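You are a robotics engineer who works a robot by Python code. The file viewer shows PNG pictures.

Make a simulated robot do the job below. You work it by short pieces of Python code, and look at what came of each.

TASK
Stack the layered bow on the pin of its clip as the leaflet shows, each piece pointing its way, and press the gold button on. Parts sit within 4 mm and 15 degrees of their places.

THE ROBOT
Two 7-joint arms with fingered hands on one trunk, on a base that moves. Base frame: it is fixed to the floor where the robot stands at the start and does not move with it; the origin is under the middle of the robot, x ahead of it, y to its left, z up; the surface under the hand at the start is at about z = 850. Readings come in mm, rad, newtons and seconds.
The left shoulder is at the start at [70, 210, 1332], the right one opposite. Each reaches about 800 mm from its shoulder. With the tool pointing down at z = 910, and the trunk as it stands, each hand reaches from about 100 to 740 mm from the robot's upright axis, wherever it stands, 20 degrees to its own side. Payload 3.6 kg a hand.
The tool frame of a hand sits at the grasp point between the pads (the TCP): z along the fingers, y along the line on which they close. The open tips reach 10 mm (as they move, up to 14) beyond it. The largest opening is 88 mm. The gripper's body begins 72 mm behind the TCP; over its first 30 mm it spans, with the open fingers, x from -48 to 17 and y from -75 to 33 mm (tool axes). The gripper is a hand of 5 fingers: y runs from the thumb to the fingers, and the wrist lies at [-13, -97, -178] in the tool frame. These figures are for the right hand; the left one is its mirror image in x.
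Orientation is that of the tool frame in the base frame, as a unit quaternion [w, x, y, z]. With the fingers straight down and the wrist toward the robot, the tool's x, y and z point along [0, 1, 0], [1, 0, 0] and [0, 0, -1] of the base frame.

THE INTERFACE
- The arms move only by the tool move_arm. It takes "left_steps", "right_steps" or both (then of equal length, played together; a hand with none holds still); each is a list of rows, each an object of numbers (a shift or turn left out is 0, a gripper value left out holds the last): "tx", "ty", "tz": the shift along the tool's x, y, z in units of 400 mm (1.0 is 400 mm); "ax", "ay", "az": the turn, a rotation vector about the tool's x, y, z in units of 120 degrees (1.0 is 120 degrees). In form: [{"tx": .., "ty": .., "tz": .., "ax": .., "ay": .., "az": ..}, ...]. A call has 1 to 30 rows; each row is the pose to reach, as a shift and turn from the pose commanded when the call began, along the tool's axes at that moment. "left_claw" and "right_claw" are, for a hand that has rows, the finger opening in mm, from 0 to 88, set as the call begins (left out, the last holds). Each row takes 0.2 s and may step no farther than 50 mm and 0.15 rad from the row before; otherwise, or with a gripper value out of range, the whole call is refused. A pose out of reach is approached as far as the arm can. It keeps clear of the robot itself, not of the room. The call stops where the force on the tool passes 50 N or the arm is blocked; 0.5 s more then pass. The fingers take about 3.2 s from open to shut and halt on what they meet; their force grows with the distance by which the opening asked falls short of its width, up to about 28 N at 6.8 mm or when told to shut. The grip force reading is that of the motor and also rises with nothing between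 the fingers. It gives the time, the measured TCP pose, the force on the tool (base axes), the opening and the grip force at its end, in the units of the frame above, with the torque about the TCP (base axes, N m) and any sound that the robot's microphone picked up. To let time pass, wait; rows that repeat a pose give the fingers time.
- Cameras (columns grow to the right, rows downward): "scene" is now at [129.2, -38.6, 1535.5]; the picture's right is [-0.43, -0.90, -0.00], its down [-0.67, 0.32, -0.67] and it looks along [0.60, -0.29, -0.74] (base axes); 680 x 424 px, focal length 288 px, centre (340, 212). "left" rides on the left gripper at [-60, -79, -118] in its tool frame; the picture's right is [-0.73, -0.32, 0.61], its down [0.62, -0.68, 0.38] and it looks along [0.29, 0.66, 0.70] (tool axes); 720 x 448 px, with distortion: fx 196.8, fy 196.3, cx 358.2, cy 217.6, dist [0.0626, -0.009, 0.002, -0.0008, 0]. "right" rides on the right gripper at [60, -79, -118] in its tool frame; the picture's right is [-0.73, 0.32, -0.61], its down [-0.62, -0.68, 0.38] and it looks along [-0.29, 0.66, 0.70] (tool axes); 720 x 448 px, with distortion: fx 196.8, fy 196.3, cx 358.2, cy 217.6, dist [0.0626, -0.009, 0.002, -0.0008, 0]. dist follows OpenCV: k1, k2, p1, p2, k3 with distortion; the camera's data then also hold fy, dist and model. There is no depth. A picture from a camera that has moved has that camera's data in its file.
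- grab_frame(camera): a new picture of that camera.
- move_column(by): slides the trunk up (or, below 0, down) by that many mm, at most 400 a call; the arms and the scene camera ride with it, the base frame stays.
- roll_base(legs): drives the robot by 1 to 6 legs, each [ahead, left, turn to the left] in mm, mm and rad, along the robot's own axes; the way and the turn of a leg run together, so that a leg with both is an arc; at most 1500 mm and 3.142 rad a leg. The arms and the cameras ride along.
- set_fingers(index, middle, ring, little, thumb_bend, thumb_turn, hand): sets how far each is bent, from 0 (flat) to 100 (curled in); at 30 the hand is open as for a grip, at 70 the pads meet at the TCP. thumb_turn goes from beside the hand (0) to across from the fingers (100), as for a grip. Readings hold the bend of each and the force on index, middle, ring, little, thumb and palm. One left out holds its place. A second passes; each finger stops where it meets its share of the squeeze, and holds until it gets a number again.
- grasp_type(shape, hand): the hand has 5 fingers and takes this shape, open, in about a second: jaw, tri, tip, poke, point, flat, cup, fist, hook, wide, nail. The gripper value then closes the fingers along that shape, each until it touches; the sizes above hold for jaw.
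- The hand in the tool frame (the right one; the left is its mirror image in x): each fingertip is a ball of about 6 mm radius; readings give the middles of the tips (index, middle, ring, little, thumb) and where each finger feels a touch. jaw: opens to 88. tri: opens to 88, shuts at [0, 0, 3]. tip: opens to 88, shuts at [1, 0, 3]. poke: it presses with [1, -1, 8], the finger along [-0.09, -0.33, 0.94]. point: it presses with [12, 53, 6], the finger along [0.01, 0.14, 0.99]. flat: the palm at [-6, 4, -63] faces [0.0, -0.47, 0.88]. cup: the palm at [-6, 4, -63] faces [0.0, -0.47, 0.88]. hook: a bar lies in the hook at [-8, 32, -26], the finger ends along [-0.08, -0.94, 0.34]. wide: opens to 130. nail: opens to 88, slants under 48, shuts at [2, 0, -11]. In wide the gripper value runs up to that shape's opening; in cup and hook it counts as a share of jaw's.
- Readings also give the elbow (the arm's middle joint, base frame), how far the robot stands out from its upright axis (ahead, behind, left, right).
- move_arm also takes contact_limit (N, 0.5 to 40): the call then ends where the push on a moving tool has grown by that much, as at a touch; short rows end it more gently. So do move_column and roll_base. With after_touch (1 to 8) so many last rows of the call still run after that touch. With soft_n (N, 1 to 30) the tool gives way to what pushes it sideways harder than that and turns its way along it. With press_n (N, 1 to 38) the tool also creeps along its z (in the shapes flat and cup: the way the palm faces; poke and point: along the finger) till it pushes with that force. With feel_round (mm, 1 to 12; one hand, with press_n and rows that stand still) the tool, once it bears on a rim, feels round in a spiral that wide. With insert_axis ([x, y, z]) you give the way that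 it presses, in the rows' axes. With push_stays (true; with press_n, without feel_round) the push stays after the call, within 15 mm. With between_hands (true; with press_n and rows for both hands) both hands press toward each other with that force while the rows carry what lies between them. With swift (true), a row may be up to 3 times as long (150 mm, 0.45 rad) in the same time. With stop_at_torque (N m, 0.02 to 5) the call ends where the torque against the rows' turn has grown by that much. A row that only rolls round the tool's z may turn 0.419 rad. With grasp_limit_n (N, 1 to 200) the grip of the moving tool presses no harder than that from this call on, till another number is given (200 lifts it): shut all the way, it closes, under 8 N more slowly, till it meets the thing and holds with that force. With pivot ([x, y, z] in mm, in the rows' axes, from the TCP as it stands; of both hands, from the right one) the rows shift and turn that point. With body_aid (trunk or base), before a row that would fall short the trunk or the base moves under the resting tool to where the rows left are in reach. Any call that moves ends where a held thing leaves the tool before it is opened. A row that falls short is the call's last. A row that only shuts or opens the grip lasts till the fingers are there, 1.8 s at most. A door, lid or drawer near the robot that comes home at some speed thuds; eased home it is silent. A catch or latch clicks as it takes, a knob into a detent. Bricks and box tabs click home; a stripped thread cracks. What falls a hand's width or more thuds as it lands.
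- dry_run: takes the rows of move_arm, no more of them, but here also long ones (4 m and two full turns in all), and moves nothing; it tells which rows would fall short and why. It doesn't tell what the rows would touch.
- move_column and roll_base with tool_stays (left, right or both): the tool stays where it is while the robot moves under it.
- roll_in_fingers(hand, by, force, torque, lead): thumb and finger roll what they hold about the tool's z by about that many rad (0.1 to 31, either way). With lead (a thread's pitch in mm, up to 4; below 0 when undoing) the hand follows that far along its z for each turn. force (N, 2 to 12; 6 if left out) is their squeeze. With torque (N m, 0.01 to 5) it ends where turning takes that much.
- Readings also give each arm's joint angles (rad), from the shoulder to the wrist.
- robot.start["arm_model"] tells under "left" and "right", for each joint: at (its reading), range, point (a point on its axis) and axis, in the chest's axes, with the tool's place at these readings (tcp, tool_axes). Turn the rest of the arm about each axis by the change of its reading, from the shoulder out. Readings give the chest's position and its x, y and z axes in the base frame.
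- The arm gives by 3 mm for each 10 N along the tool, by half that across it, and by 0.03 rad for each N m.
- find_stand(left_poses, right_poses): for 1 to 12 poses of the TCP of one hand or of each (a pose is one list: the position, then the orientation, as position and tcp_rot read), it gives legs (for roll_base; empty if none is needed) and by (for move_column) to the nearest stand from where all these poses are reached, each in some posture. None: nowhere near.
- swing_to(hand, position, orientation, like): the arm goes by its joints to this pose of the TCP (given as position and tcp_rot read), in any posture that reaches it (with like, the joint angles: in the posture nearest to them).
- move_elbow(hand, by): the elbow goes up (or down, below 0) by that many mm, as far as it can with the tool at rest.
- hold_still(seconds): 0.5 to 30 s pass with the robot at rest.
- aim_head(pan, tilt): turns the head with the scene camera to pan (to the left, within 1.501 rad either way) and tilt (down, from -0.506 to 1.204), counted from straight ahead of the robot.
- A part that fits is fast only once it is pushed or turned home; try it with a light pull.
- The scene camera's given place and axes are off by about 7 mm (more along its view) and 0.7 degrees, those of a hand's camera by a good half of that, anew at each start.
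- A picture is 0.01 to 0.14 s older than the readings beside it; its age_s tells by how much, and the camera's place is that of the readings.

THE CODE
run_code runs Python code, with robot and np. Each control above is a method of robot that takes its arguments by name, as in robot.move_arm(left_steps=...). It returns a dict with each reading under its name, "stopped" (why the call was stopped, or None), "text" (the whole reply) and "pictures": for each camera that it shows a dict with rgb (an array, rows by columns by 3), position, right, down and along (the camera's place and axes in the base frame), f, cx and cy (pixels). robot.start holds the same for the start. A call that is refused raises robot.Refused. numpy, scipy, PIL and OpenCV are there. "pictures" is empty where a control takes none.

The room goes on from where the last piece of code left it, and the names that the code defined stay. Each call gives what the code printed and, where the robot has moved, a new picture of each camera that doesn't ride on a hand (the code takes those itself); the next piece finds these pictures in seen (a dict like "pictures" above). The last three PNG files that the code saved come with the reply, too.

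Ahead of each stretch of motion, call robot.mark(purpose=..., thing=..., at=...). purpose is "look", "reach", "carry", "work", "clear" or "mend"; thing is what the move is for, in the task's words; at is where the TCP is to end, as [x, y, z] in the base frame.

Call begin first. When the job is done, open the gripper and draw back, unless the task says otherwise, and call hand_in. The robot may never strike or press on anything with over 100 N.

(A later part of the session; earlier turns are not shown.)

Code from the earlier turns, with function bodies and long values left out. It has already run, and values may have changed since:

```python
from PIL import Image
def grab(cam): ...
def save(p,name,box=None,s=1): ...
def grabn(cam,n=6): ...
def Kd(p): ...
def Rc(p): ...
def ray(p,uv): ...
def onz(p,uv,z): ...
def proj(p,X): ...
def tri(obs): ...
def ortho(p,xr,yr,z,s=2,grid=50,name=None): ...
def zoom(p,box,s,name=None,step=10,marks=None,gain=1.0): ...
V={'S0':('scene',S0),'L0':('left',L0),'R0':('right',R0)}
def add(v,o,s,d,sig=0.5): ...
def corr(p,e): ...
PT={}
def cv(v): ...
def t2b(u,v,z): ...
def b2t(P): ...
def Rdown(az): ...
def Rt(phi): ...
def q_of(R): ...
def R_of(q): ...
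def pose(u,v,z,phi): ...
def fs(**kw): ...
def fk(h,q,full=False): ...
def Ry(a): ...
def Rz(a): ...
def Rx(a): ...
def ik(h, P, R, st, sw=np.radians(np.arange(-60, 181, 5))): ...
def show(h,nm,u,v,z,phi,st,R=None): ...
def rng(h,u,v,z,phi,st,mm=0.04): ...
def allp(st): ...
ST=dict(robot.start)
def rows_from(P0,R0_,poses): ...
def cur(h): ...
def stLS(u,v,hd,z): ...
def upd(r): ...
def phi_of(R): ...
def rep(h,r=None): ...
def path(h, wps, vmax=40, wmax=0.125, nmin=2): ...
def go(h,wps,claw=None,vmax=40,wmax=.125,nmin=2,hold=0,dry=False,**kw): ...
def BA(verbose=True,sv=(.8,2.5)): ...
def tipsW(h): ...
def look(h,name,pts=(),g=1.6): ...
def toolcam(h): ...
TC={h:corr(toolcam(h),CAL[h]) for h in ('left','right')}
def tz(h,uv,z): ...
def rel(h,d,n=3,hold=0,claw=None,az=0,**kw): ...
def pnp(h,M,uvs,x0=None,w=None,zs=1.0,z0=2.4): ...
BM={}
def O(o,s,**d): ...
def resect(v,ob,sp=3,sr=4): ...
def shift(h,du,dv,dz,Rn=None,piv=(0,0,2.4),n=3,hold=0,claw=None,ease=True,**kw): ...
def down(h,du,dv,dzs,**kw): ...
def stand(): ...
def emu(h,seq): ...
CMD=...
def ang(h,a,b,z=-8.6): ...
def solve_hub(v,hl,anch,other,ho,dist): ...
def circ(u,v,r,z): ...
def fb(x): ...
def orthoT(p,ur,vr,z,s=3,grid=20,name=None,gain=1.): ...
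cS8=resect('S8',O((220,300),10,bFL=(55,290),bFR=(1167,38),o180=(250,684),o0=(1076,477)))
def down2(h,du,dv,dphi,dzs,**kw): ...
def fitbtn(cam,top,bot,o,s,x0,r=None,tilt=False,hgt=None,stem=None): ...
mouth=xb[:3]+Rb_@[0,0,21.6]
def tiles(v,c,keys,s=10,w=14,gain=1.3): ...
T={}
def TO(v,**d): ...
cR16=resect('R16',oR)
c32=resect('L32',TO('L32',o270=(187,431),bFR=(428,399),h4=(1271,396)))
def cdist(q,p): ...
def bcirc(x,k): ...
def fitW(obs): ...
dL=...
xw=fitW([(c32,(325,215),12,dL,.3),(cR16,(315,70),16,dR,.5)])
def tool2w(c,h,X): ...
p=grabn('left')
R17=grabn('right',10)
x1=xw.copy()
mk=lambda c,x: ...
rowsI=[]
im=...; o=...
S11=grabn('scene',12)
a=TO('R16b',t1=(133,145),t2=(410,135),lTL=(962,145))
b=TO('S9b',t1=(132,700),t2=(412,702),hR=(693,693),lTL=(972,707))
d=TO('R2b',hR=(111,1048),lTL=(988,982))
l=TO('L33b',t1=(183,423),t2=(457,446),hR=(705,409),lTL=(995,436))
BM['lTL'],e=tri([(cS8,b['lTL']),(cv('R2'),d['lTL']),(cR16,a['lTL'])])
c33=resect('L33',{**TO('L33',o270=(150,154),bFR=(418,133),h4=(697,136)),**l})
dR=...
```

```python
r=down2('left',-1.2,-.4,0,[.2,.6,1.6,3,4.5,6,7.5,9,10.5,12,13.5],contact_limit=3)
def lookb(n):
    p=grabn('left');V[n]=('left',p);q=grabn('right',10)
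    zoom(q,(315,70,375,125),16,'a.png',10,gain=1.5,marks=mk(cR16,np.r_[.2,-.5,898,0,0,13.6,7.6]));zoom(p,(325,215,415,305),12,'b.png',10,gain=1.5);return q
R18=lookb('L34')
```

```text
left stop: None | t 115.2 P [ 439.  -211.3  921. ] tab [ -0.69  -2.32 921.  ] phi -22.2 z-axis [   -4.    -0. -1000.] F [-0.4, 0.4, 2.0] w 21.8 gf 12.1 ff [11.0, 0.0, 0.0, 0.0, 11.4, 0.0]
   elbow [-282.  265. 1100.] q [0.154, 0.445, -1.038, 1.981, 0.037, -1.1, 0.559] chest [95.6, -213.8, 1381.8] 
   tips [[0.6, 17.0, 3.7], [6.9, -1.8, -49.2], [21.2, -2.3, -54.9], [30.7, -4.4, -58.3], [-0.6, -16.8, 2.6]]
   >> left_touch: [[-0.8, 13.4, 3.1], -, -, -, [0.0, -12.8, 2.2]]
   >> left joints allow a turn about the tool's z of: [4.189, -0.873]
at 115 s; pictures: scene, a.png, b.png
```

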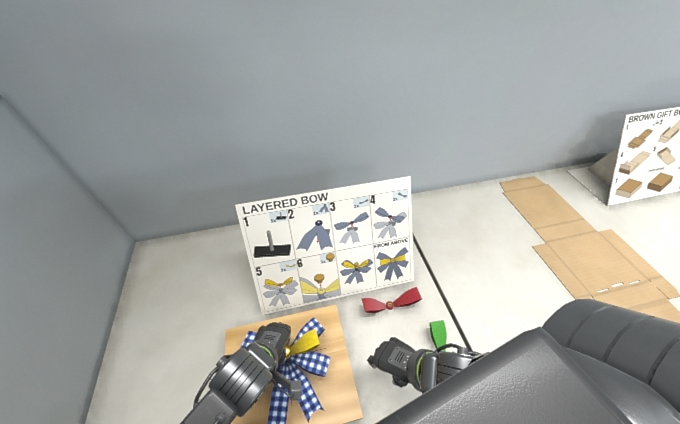

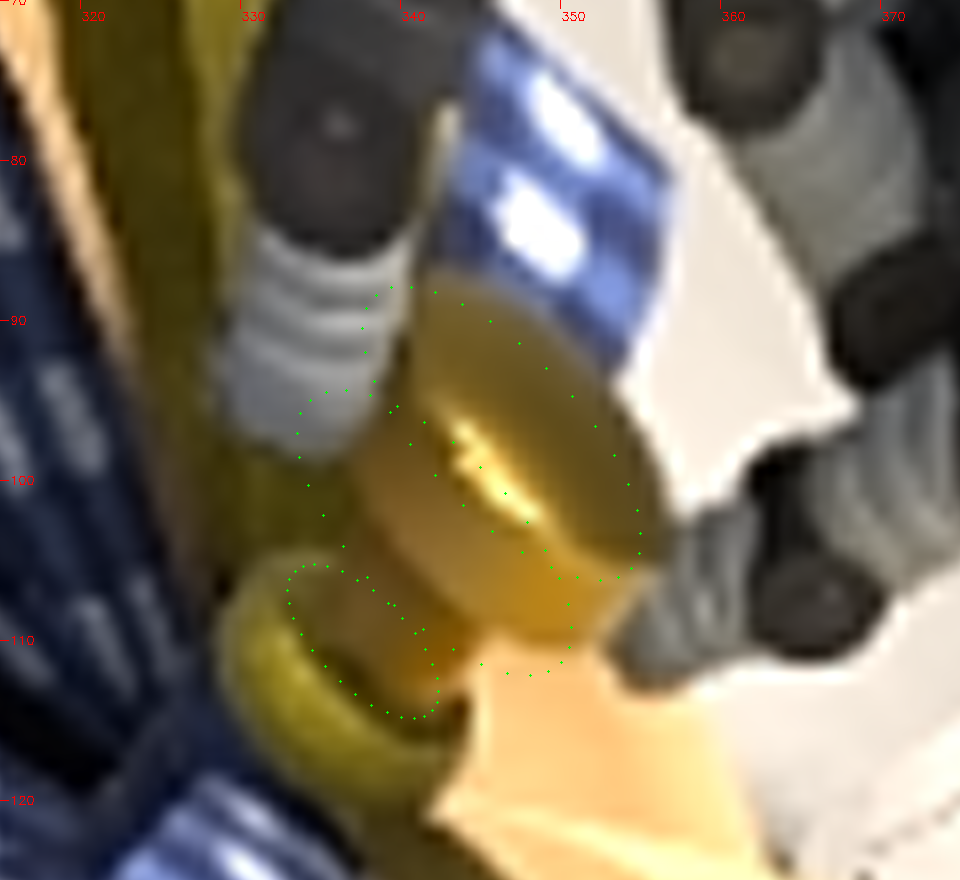

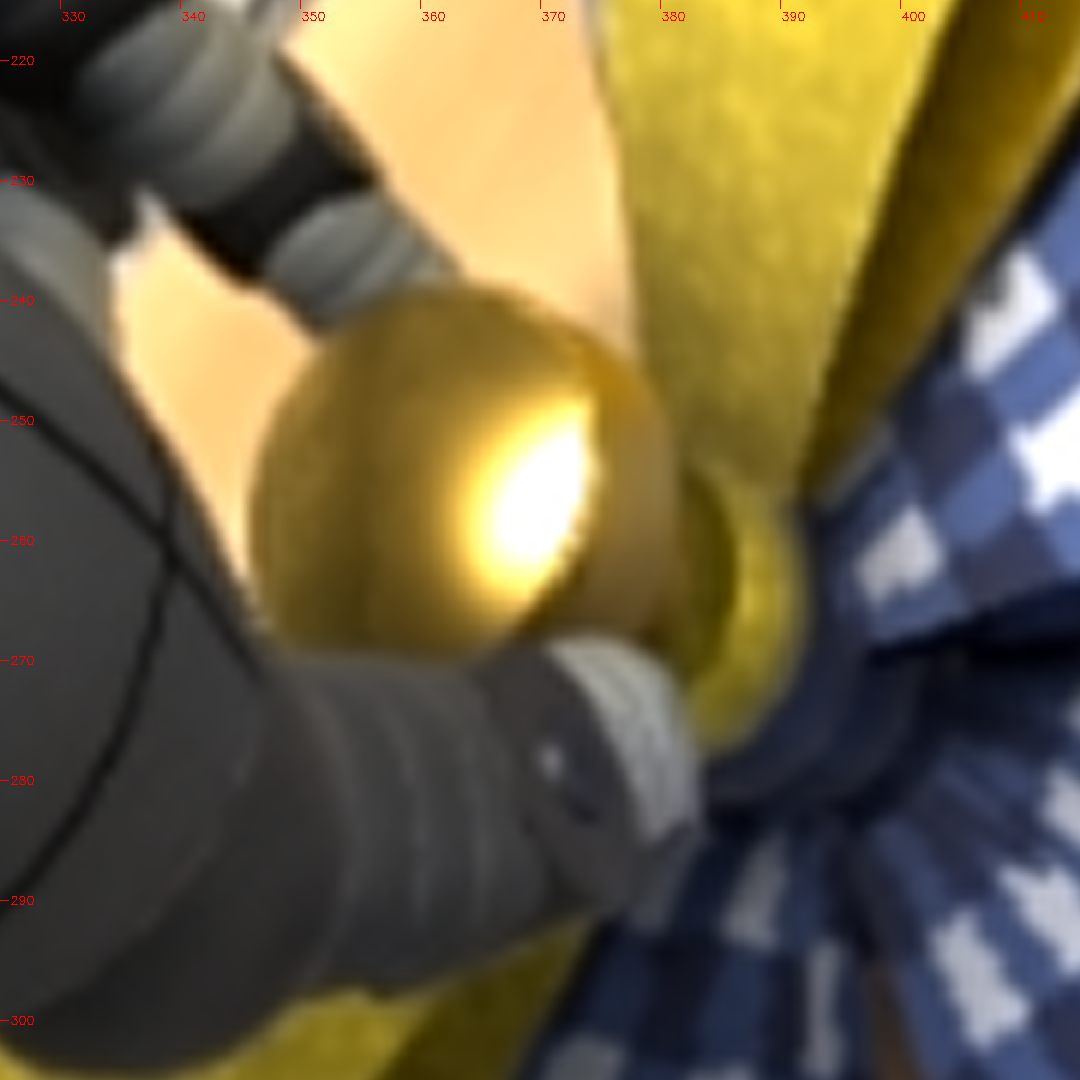

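```python
robot.mark(purpose='work',thing='gold button',at=[float(t) for t in cur('left')[0]-[0,0,2]])
r=shift('left',0,0,0,n=1,hold=7,claw=0,grasp_limit_n=22,press_n=12)
print([l for l in r['text'].split('\n') if 'sound' in l or 'click' in l or 'hear' in l])
R19=lookb('L35')
```

```text
left stop: None | t 117.0 P [ 438.3 -210.5  917.5] tab [ -1.54  -1.68 917.5 ] phi -22.0 z-axis [    1.    -6. -1000.] F [0.7, 3.7, 12.2] w 21.0 gf 21.9 ff [21.7, 0.0, 0.0, 0.0, 23.3, 0.0]
   elbow [-283.  264. 1097.] q [0.148, 0.445, -1.038, 1.969, 0.028, -1.08, 0.559] chest [93.9, -213.4, 1383.0] 
   tips [[0.6, 17.0, 3.7], [6.9, -1.8, -49.2], [21.2, -2.3, -54.9], [30.7, -4.4, -58.3], [0.0, -17.3, 1.4]]
   >> left_mean force: [0.12, 2.84, 8.36]
   >> left_touch: [[-0.3, 13.7, 3.7], -, -, -, [1.3, -14.4, 1.4]]
   >> right_mean force: [0.03, -0.03, 0.05]
   >> left joints allow a turn about the tool's z of: [4.189, -1.047]
   >> heard: snap
['heard: snap']
at 117 s; pictures: scene, a.png, b.png
```

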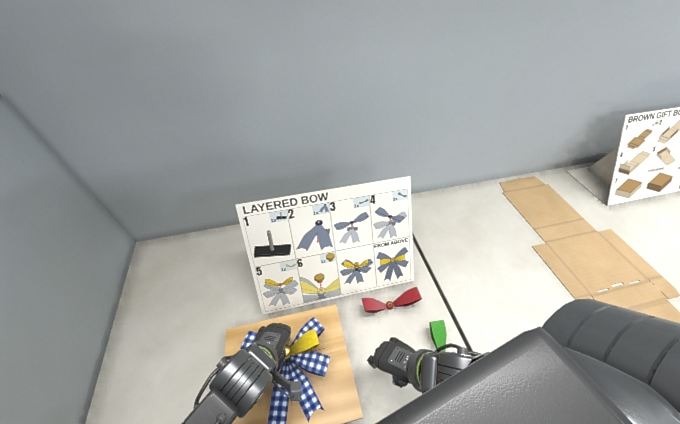

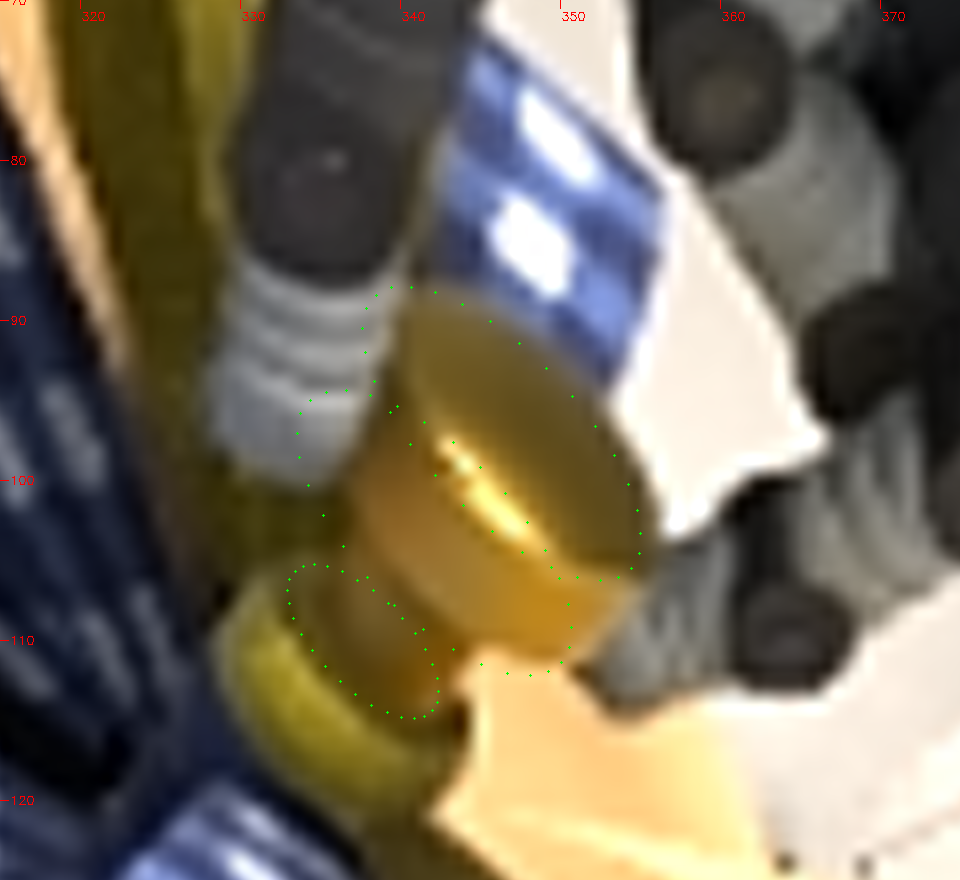

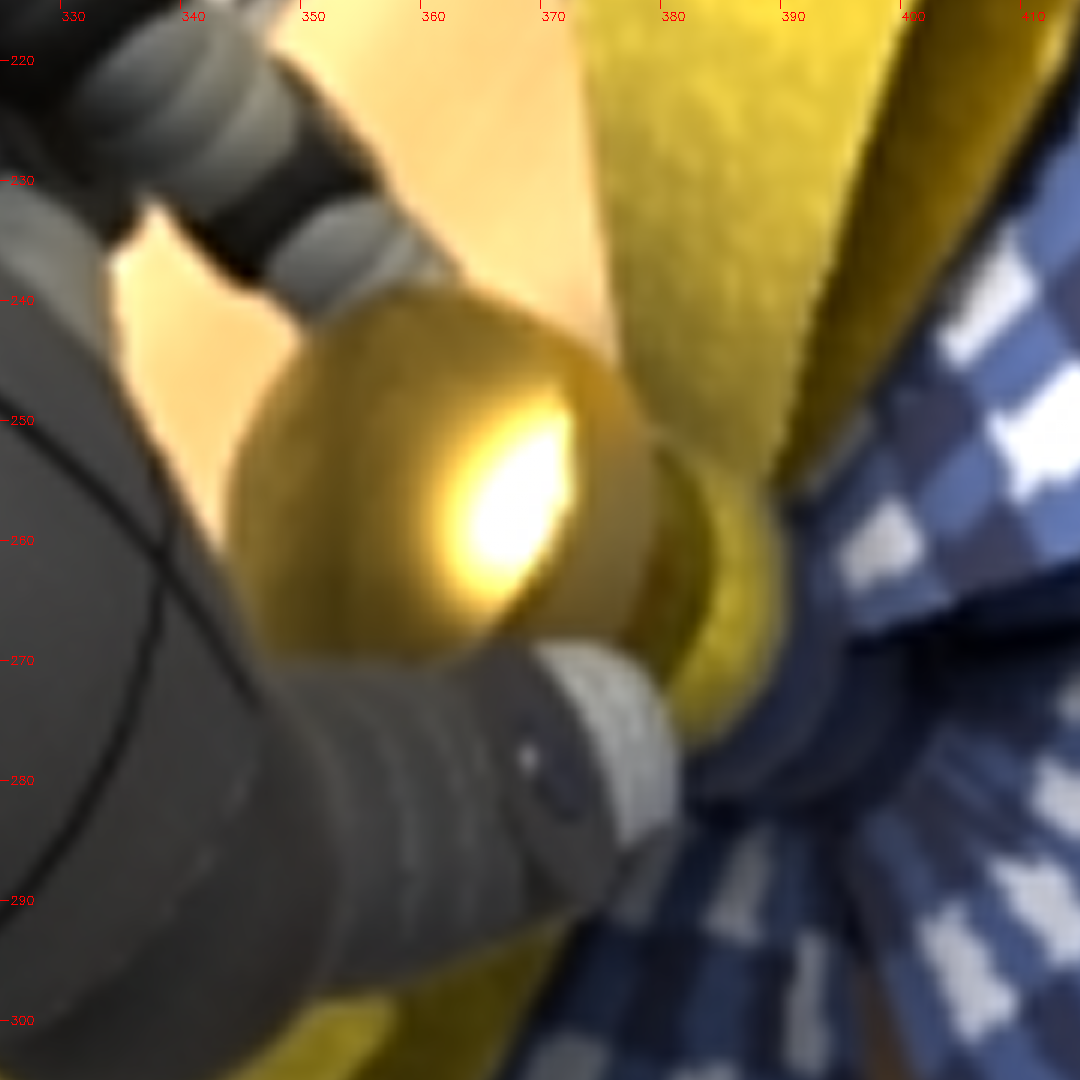

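```python
print(CMD['left'], cur('left'))
```

```text
(array([ 438.46, -210.57,  917.5 ]), array([[ 0.56,  0.83,  0.  ],
       [ 0.83, -0.56,  0.  ],
       [ 0.  ,  0.  , -1.  ]])) (array([ 438.3, -210.5,  917.5]), array([[ 0.56,  0.83,  0.  ],
       [ 0.83, -0.56, -0.01],
       [-0.  ,  0.  , -1.  ]]))
at 117 s; pictures: none, as the robot has not moved
```

```python
robot.mark(purpose='work',thing='gold button',at=[438.5,-210.6,922.0])
r=shift('left',0,0,2.0,n=2,hold=2)
```

```text
left stop: None | t 117.9 P [ 438.9 -210.8  918.4] tab [ -0.89  -1.85 918.4 ] phi -22.0 z-axis [    0.    -4. -1000.] F [0.1, 4.3, 7.6] w 20.9 gf 22.1 ff [20.6, 0.1, 0.0, 0.1, 22.9, 0.1]
   elbow [-281.  262. 1101.] q [0.15, 0.443, -1.038, 1.97, 0.03, -1.086, 0.559] chest [94.4, -213.2, 1382.9] 
   tips [[-0.3, 16.5, 3.6], [6.9, -1.8, -49.2], [21.2, -2.3, -54.9], [30.7, -4.4, -58.3], [0.0, -17.3, 1.4]]
   >> left_mean force: [0.25, 3.77, 8.31]
   >> left_touch: [[0.2, 13.9, 2.8], -, -, -, [0.7, -14.3, 2.1]]
   >> right_mean force: [-0.18, 0.15, 0.13]
   >> left joints allow a turn about the tool's z of: [4.189, -1.047]
at 118 s; pictures: scene
```

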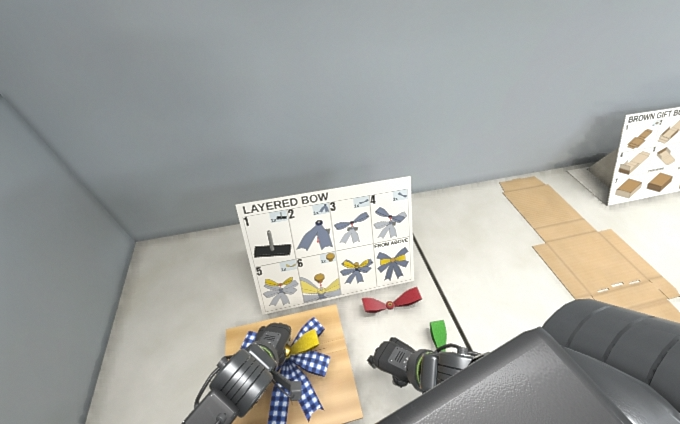

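```python
r=shift('left',0,0,3.8,n=3,hold=2)
q=lookb('pull1')
```

```text
left stop: None | t 119.0 P [ 438.7 -212.3  918.3] tab [ -0.77  -3.36 918.3 ] phi -22.3 z-axis [   -3.    -4. -1000.] F [0.5, 2.4, 3.5] w 20.9 gf 22.2 ff [20.6, 0.0, 0.1, 0.0, 21.6, 0.1]
   elbow [-281.  262. 1101.] q [0.15, 0.442, -1.038, 1.976, 0.031, -1.093, 0.557] chest [95.6, -213.6, 1381.5] 
   tips [[-0.3, 16.5, 3.6], [6.9, -1.8, -49.2], [21.2, -2.3, -54.9], [30.7, -4.4, -58.3], [-0.5, -16.9, 1.9]]
   >> left_mean force: [0.26, 2.33, 3.49]
   >> left_touch: [[-0.3, 14.2, 3.5], -, -, -, [-0.3, -14.1, 1.6]]
   >> right_mean force: [0.34, -0.24, -0.11]
   >> left joints allow a turn about the tool's z of: [4.189, -0.873]
at 119 s; pictures: scene, a.png, b.png
```

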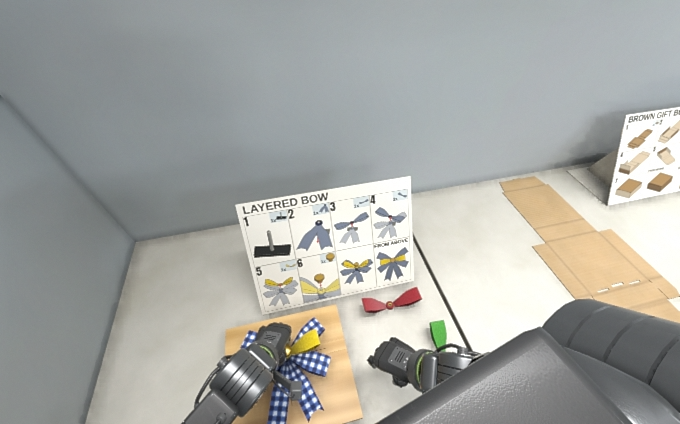

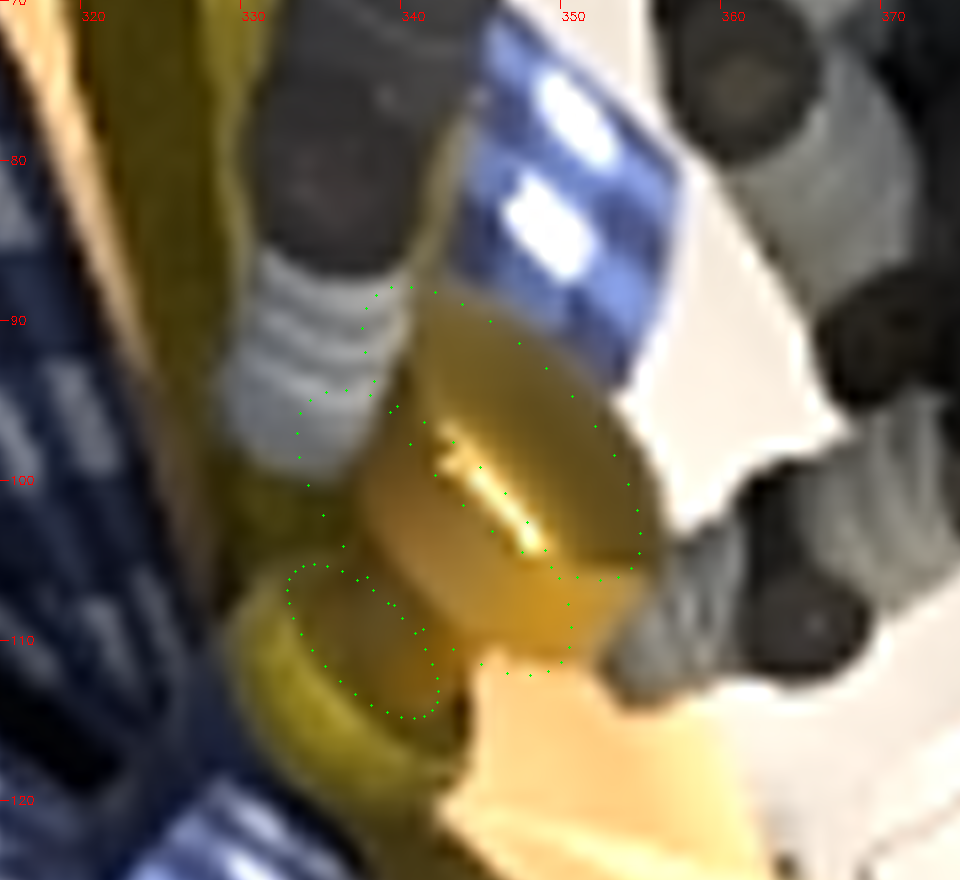

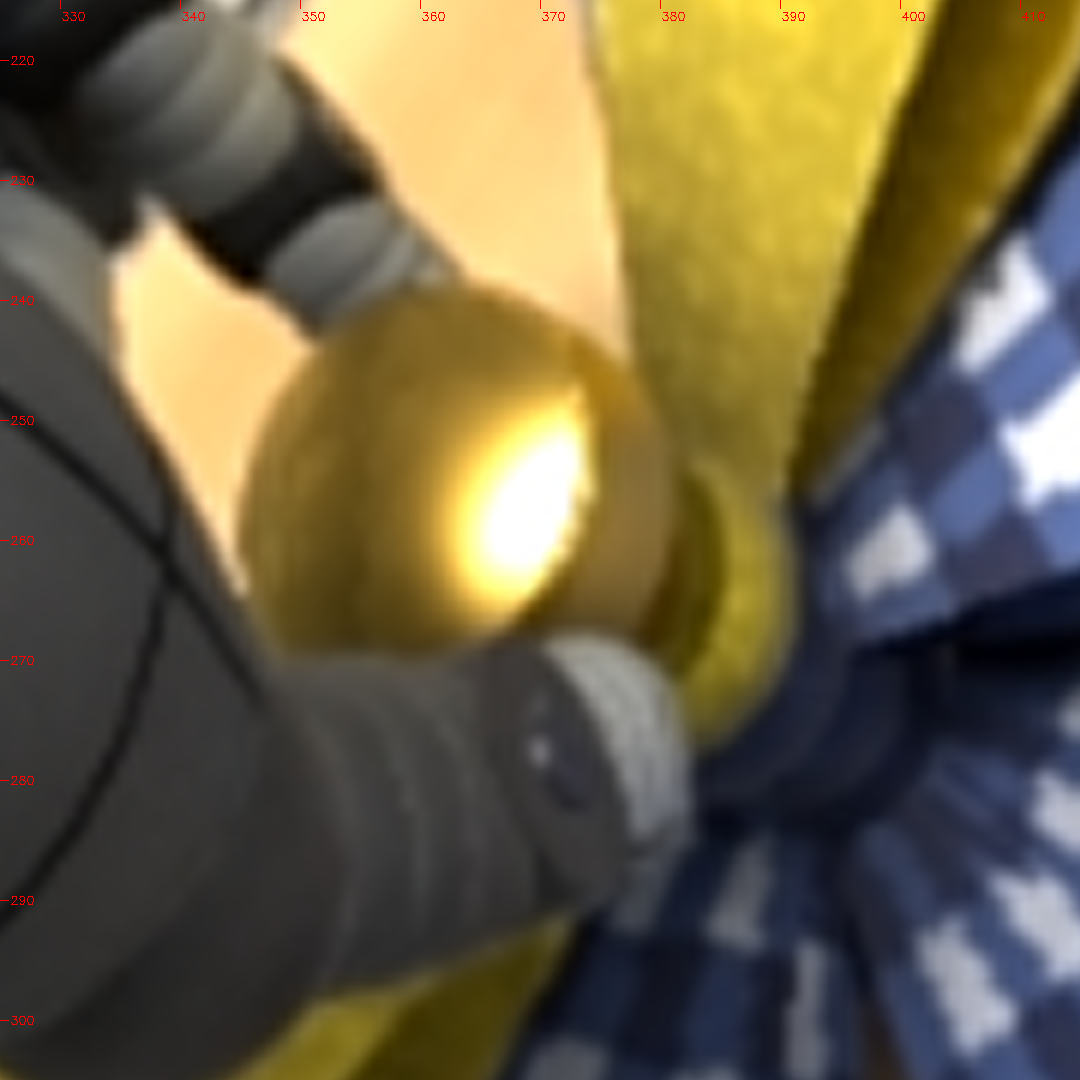

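```python
r=shift('left',0,1.0,3.5,n=3,hold=2)
q=lookb('pull2')
```

```text
left stop: None | t 120.1 P [ 437.6 -212.5  921.9] tab [ -1.81  -3.78 921.9 ] phi -22.2 z-axis [   -4.    -2. -1000.] F [0.5, -1.0, -1.3] w 20.8 gf 22.2 ff [20.7, 0.1, 0.1, 0.0, 20.1, 0.1]
   elbow [-281.  266. 1101.] q [0.148, 0.449, -1.037, 1.99, 0.031, -1.1, 0.557] chest [94.6, -213.5, 1382.7] 
   tips [[-0.3, 16.5, 3.6], [6.9, -1.8, -49.2], [21.2, -2.3, -54.9], [30.7, -4.4, -58.3], [-1.1, -16.7, 1.3]]
   >> left_mean force: [0.53, 0.2, -0.67]
   >> left_touch: [[0.4, 13.3, 2.9], -, -, -, [-0.2, -14.2, 1.5]]
   >> right_mean force: [-0.3, 0.15, 0.45]
   >> left joints allow a turn about the tool's z of: [4.189, -0.873]
at 120 s; pictures: scene, a.png, b.png
```

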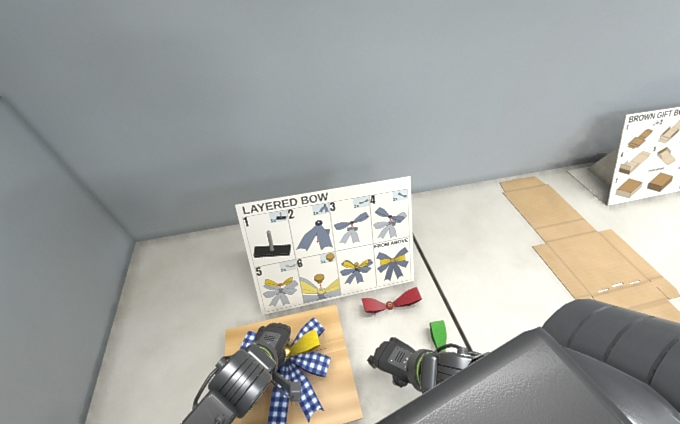

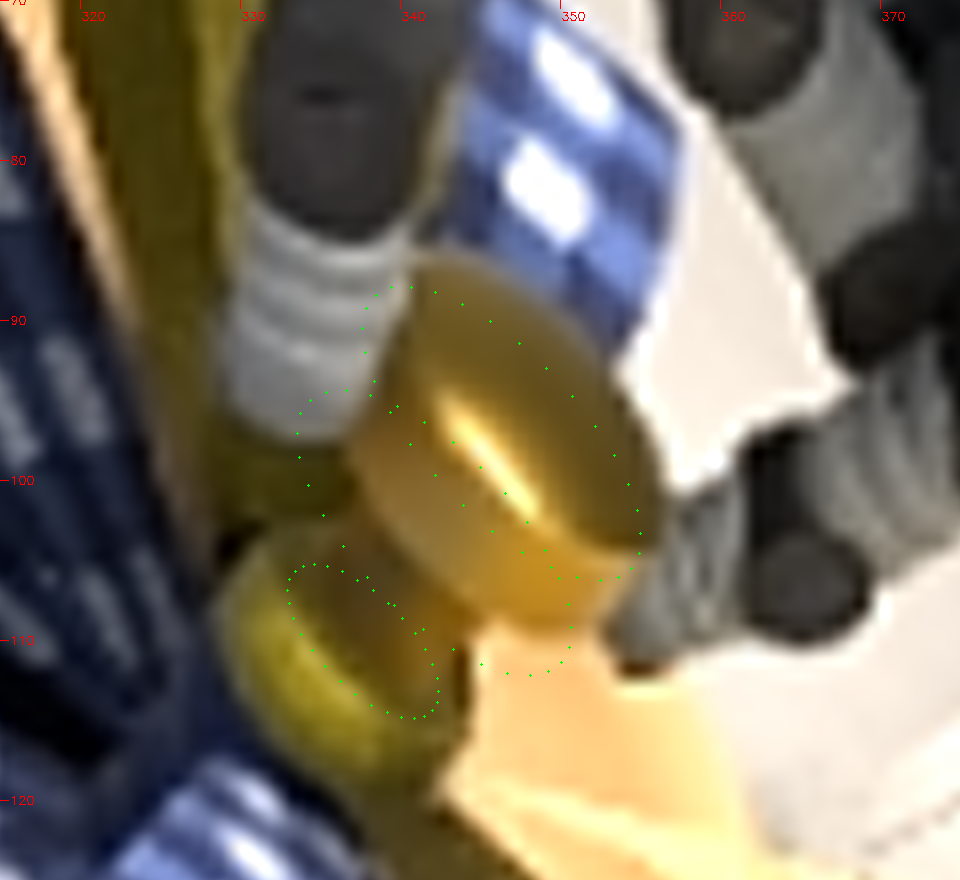

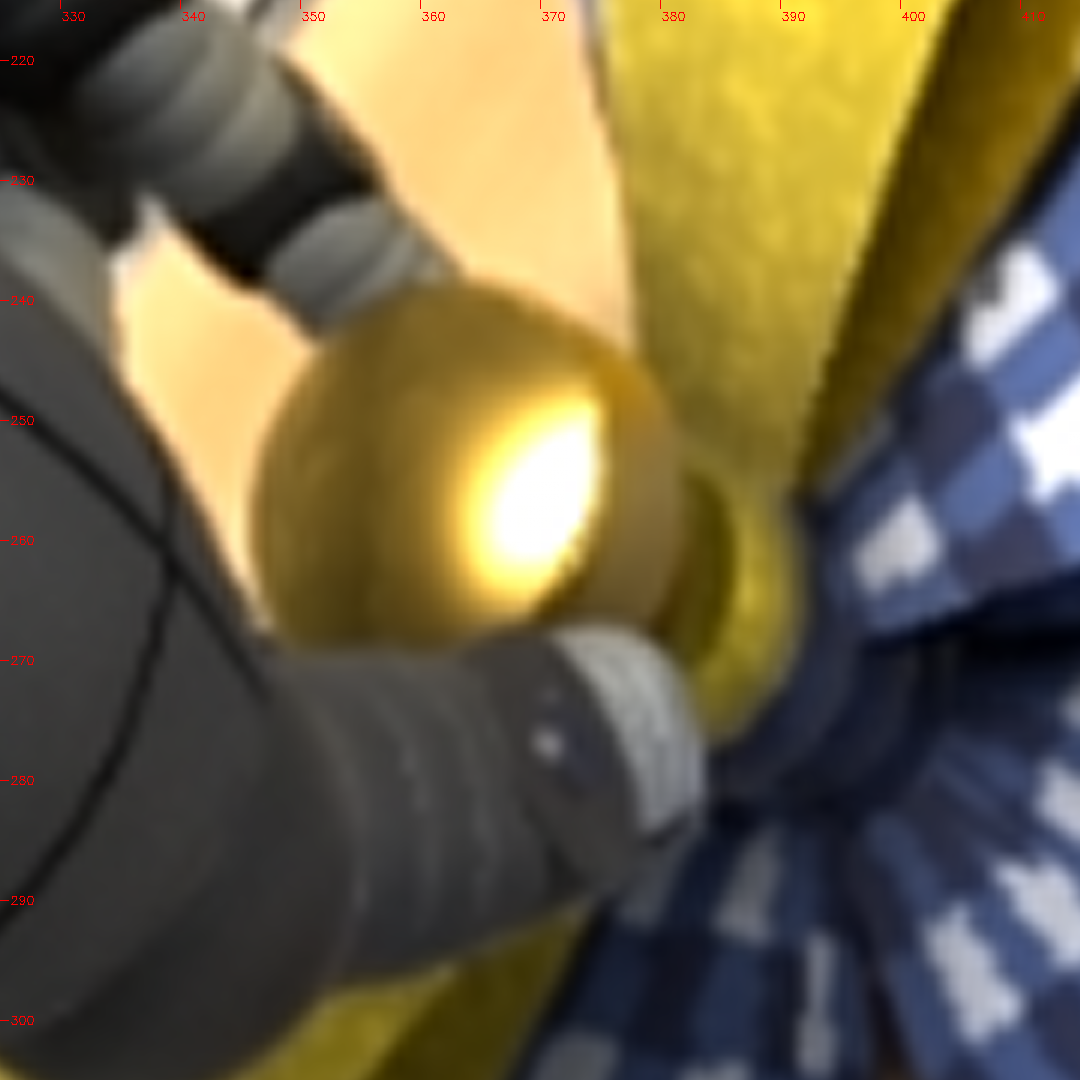

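```python
zoom(q,(270,50,390,170),8,'a.png',10,gain=1.6)
p=V['pull2'][1]
zoom(p,(300,170,500,370),5,'b.png',20,gain=1.6)
print(CMD['left'][0], b2t(CMD['left'][0]))
print([k for k in V][-12:])
```

```text
[ 438.66 -209.59  926.8 ] [ -1.37  -0.71 926.8 ]
['S9', 'L29', 'L30', 'L31', 'L32', 'R16', 'L33', 'R17', 'L34', 'L35', 'pull1', 'pull2']
at 120 s; pictures: a.png, b.png
```

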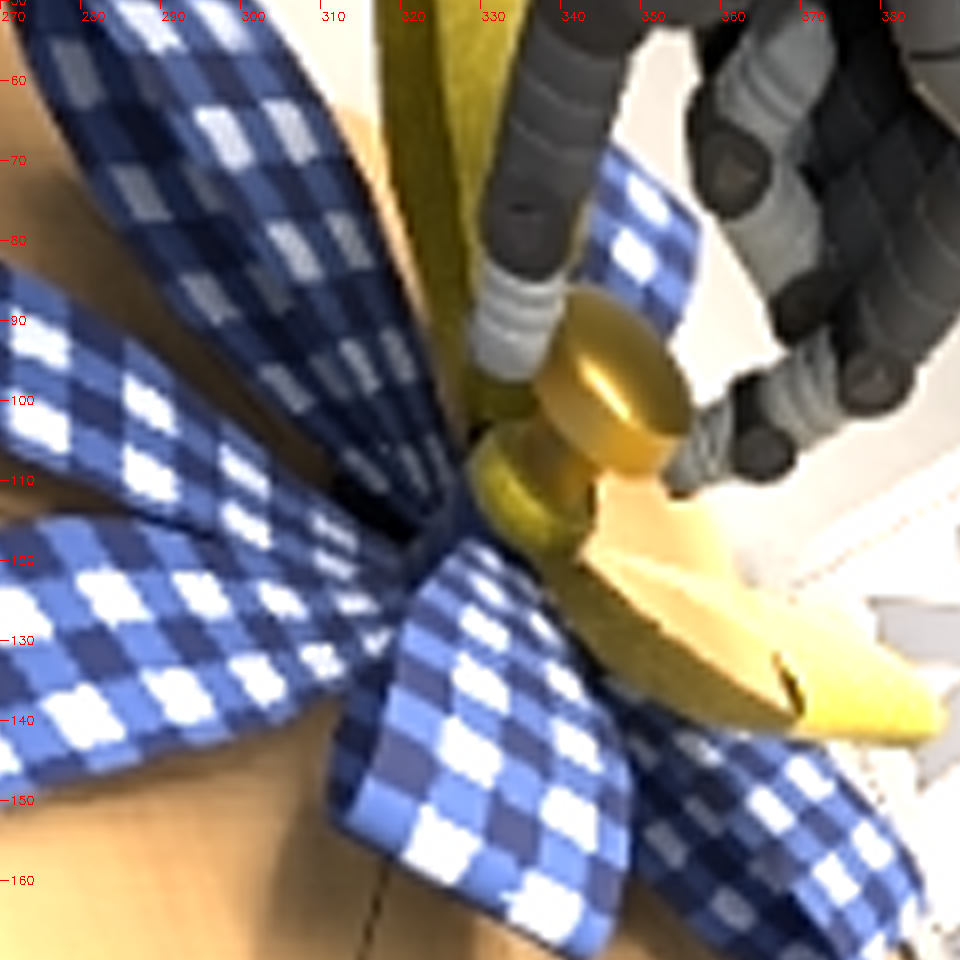

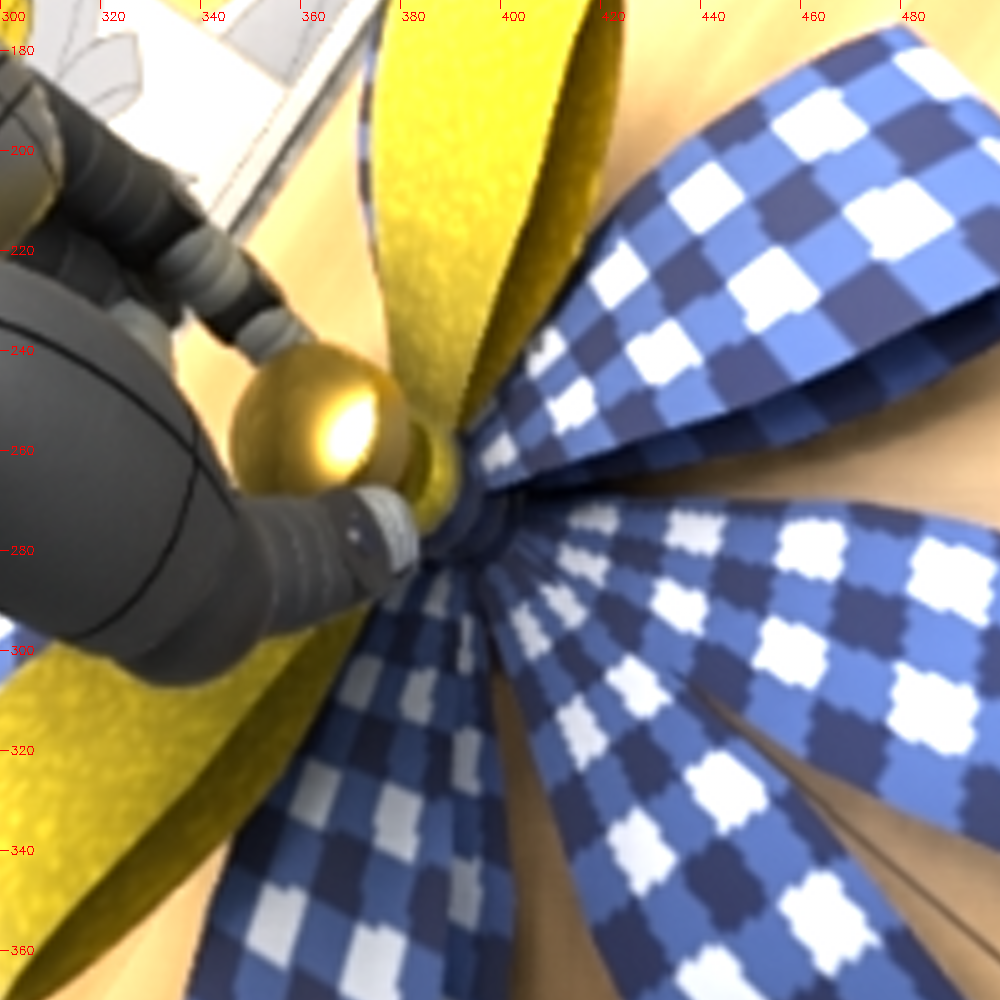

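```python
import cv2
def pic(k):
    v=V[k];return v[1] if isinstance(v,tuple) else v
def flow(a,b,pts,w=10):
    A=cv2.cvtColor(np.asarray(a['rgb']).astype(np.uint8),cv2.COLOR_RGB2GRAY);B=cv2.cvtColor(np.asarray(b['rgb']).astype(np.uint8),cv2.COLOR_RGB2GRAY)
    P=np.array(list(pts.values()),np.float32).reshape(-1,1,2)
    N,st,er=cv2.calcOpticalFlowPyrLK(A,B,P,None,winSize=(2*w+1,2*w+1),maxLevel=1)
    for k,p_,n_,e in zip(pts,P,N,er): print('  ',k,p_[0],(n_-p_)[0].round(2),e.round(1))
pts={'tailR':(285,132),'tailL':(287,105),'blue near':(331,150),'blue left':(298,70),'blue far':(372,155),'yellow end':(382,138),'board line':(316,165),'leaflet':(420,150),'leaflet2':(440,190)}
for k in ('R16','R17'):
    print(k,pic(k)['position'],q['position']);flow(pic(k),q,pts)
from PIL import Image
Image.fromarray(np.vstack([np.asarray(pic('R17')['rgb']),np.asarray(q['rgb'])]).astype(np.uint8)).save('a.png')
print('left');flow(pic('pull1'),pic('pull2'),{'blue':(460,215),'tail':(465,300),'tail2':(440,330),'blue2':(375,330),'button':(362,250),'leaflet':(325,190),'leaf2':(330,140),'board':(480,340)})
Image.fromarray(np.vstack([np.asarray(pic('pull1')['rgb']),np.asarray(pic('pull2')['rgb'])]).astype(np.uint8)).save('b.png')
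```

```text
R16 [ 208.3 -366.5 1054.7] [ 207.3 -366.3 1053.4]
   tailR [285. 132.] [ 0.03 -0.74] [6.7]
   tailL [287. 105.] [ 0.22 -1.87] [5.8]
   blue near [331. 150.] [0.08 0.71] [5.7]
   blue left [298.  70.] [ 0.7  -3.18] [5.6]
   blue far [372. 155.] [ 0.53 -0.36] [9.1]
   yellow end [382. 138.] [0.4  0.04] [6.2]
   board line [316. 165.] [-0.14  0.78] [2.6]
   leaflet [420. 150.] [ 0.05 -0.04] [1.9]
   leaflet2 [440. 190.] [-0.01 -0.01] [0.9]
R17 [ 208.3 -366.6 1054.7] [ 207.3 -366.3 1053.4]
   tailR [285. 132.] [ 0.12 -0.71] [7.1]
   tailL [287. 105.] [ 0.33 -1.8 ] [5.5]
   blue near [331. 150.] [0.16 0.76] [6.3]
   blue left [298.  70.] [ 0.78 -3.09] [5.1]
   blue far [372. 155.] [ 0.57 -0.31] [9.1]
   yellow end [382. 138.] [0.41 0.08] [6.9]
   board line [316. 165.] [-0.09  0.83] [3.1]
   leaflet [420. 150.] [ 0.05 -0.01] [2.4]
   leaflet2 [440. 190.] [0.49 0.45] [1.2]
left
   blue [460. 215.] [ 1.   -0.37] [1.2]
   tail [465. 300.] [ 0.52 -1.22] [1.8]
   tail2 [440. 330.] [ 0.83 -1.38] [1.9]
   blue2 [375. 330.] [ 1.46 -0.63] [1.7]
   button [362. 250.] [ 0.72 -0.5 ] [2.6]
   leaflet [325. 190.] [0.91 0.65] [2.8]
   leaf2 [330. 140.] [1.15 0.46] [2.3]
   board [480. 340.] [ 0.5  -1.84] [1.7]
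at 120 s; pictures: a.png, b.png
```

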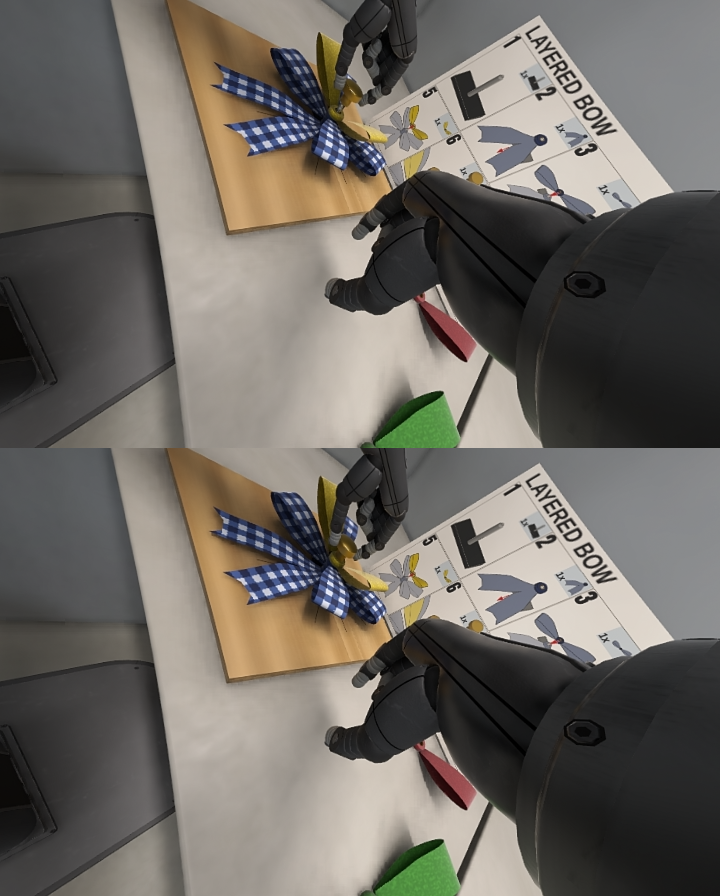

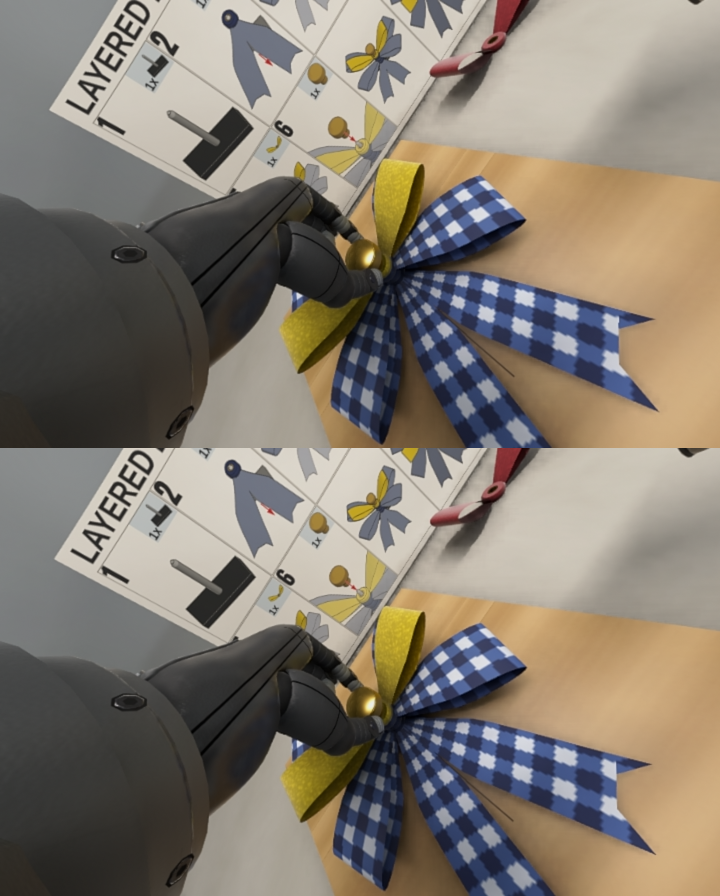

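```python
A=np.asarray(pic('R17')['rgb']).astype(float);B=np.asarray(q['rgb']).astype(float)
D=np.clip(128+3*(B-A),0,255).astype(np.uint8)
Image.fromarray(cv2.resize(D[0:270,120:460],None,fx=3.5,fy=3.5,interpolation=cv2.INTER_CUBIC)).save('a.png')
flow(pic('R17'),q,{'corner':(228,232),'tail tip1':(217,63),'tail tip2':(213,87),'tail tip3':(226,124),'tail tip4':(236,157),'table edge':(170,300)},w=6)
print(ST['left_wrist_torque'] if 'left_wrist_torque' in ST else [k for k in ST])
```

```text
corner [228. 232.] [ 0.06 -0.01] [1.8]
   tail tip1 [217.  63.] [-1.27 -3.48] [6.8]
   tail tip2 [213.  87.] [-2.62 -1.67] [9.9]
   tail tip3 [226. 124.] [-0.61 -0.44] [4.9]
   tail tip4 [236. 157.] [-0.31  0.14] [-9.56e+29]
   table edge [170. 300.] [0.03 0.36] [1.6]
[0.01, -0.05, 0.0]
at 120 s; pictures: a.png
```

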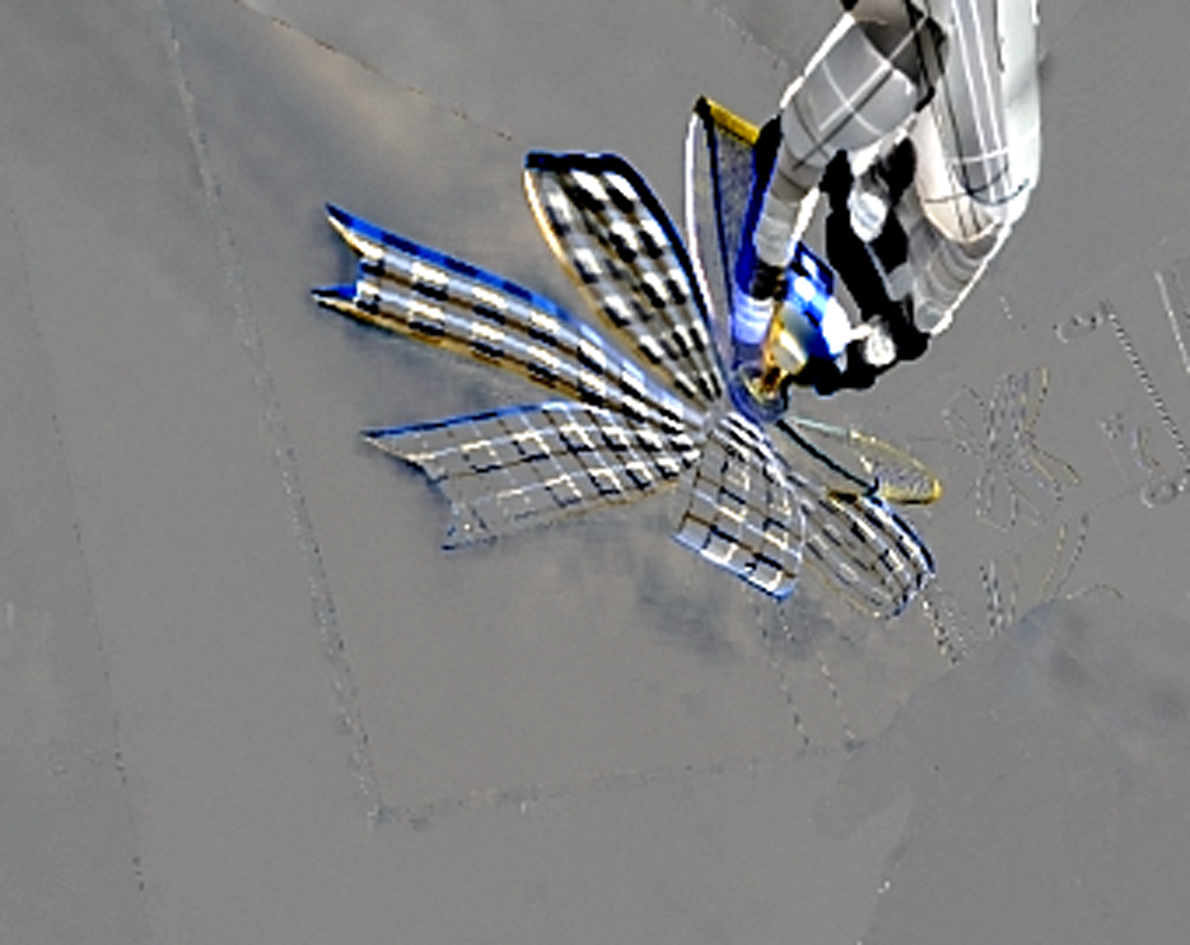

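```python
robot.mark(purpose='work',thing='gold button',at=[438.7,-209.6,919.0])
r=shift('left',0.3,0.4,-3.2,n=2,hold=1)
q1=grabn('right',10);flow(pic('R17'),q1,pts)
```

```text
left stop: None | t 120.9 P [ 439.1 -210.3  919.3] tab [ -0.8   -1.32 919.3 ] phi -22.2 z-axis [   -1.    -3. -1000.] F [1.0, 1.4, 1.2] w 20.9 gf 22.3 ff [21.1, 0.0, 0.1, 0.0, 20.5, 0.1]
   elbow [-281.  266. 1101.] q [0.148, 0.449, -1.037, 1.979, 0.031, -1.087, 0.557] chest [94.4, -213.4, 1382.8] 
   tips [[-0.8, 17.2, 2.8], [6.9, -1.8, -49.2], [21.2, -2.3, -54.9], [30.7, -4.4, -58.3], [-1.1, -16.7, 1.3]]
   >> left_touch: [[0.7, 13.6, 4.2], -, -, -, [-1.4, -13.4, 2.8]]
   >> left joints allow a turn about the tool's z of: [4.189, -1.047]
   tailR [285. 132.] [-0.13 -0.15] [4.7]
   tailL [287. 105.] [-0.09 -0.63] [3.9]
   blue near [331. 150.] [0.07 0.66] [4.7]
   blue left [298.  70.] [ 0.13 -1.19] [4.]
   blue far [372. 155.] [-0.02  0.13] [3.8]
   yellow end [382. 138.] [0.12 0.3 ] [4.7]
   board line [316. 165.] [-0.04  0.68] [2.4]
   leaflet [420. 150.] [0.08 0.01] [2.8]
   leaflet2 [440. 190.] [0.61 0.56] [1.2]
at 121 s; pictures: scene
```

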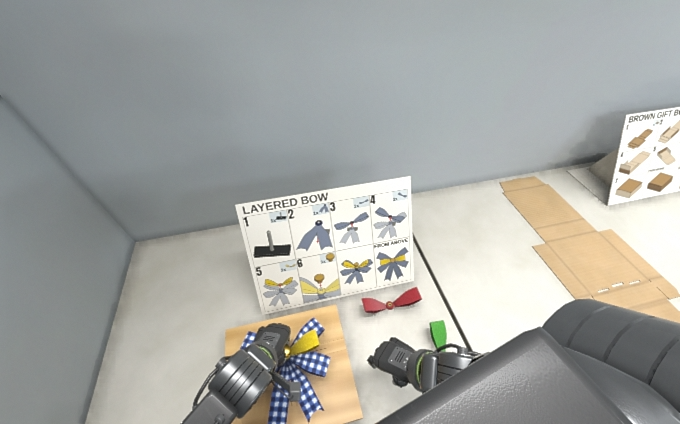

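```python
end=t2b(-50,170,1000)
P0,R0=CMD['left']
wps=[(P0+[0,0,25],R0,1.6),(P0+[0,0,55],R0),(t2b(-20,60,1000),Rt(-30)),(end,Rt(-40))]
go('left',wps,dry=True)
for P,R in path('left',wps,40,.125,2): print(b2t(P).round(1),round(phi_of(R),1))
```

```text
DRY 9 every row is in reach
left fingertips at the last pose, as now bent (base frame): [[437.0, -47.0, 993.0], [431.0, -28.0, 1045.0], [441.0, -18.0, 1051.0], [448.0, -11.0, 1055.0], [415.0, -21.0, 994.0]]
[ -1.1  -0.3 929.4] -22.0
[ -1.1  -0.3 945.4] -22.0
[ -1.1  -0.2 979.5] -22.2
[ -9.8  26.8 995. ] -26.5
[ -21.8   66.1 1000. ] -30.6
[ -31.4   99.9 1000. ] -33.7
[ -40.9  134.5 1000. ] -36.9
[ -47.   158.1 1000. ] -39.0
[ -50.  170. 1000.] -40.0
at 121 s; pictures: scene
```

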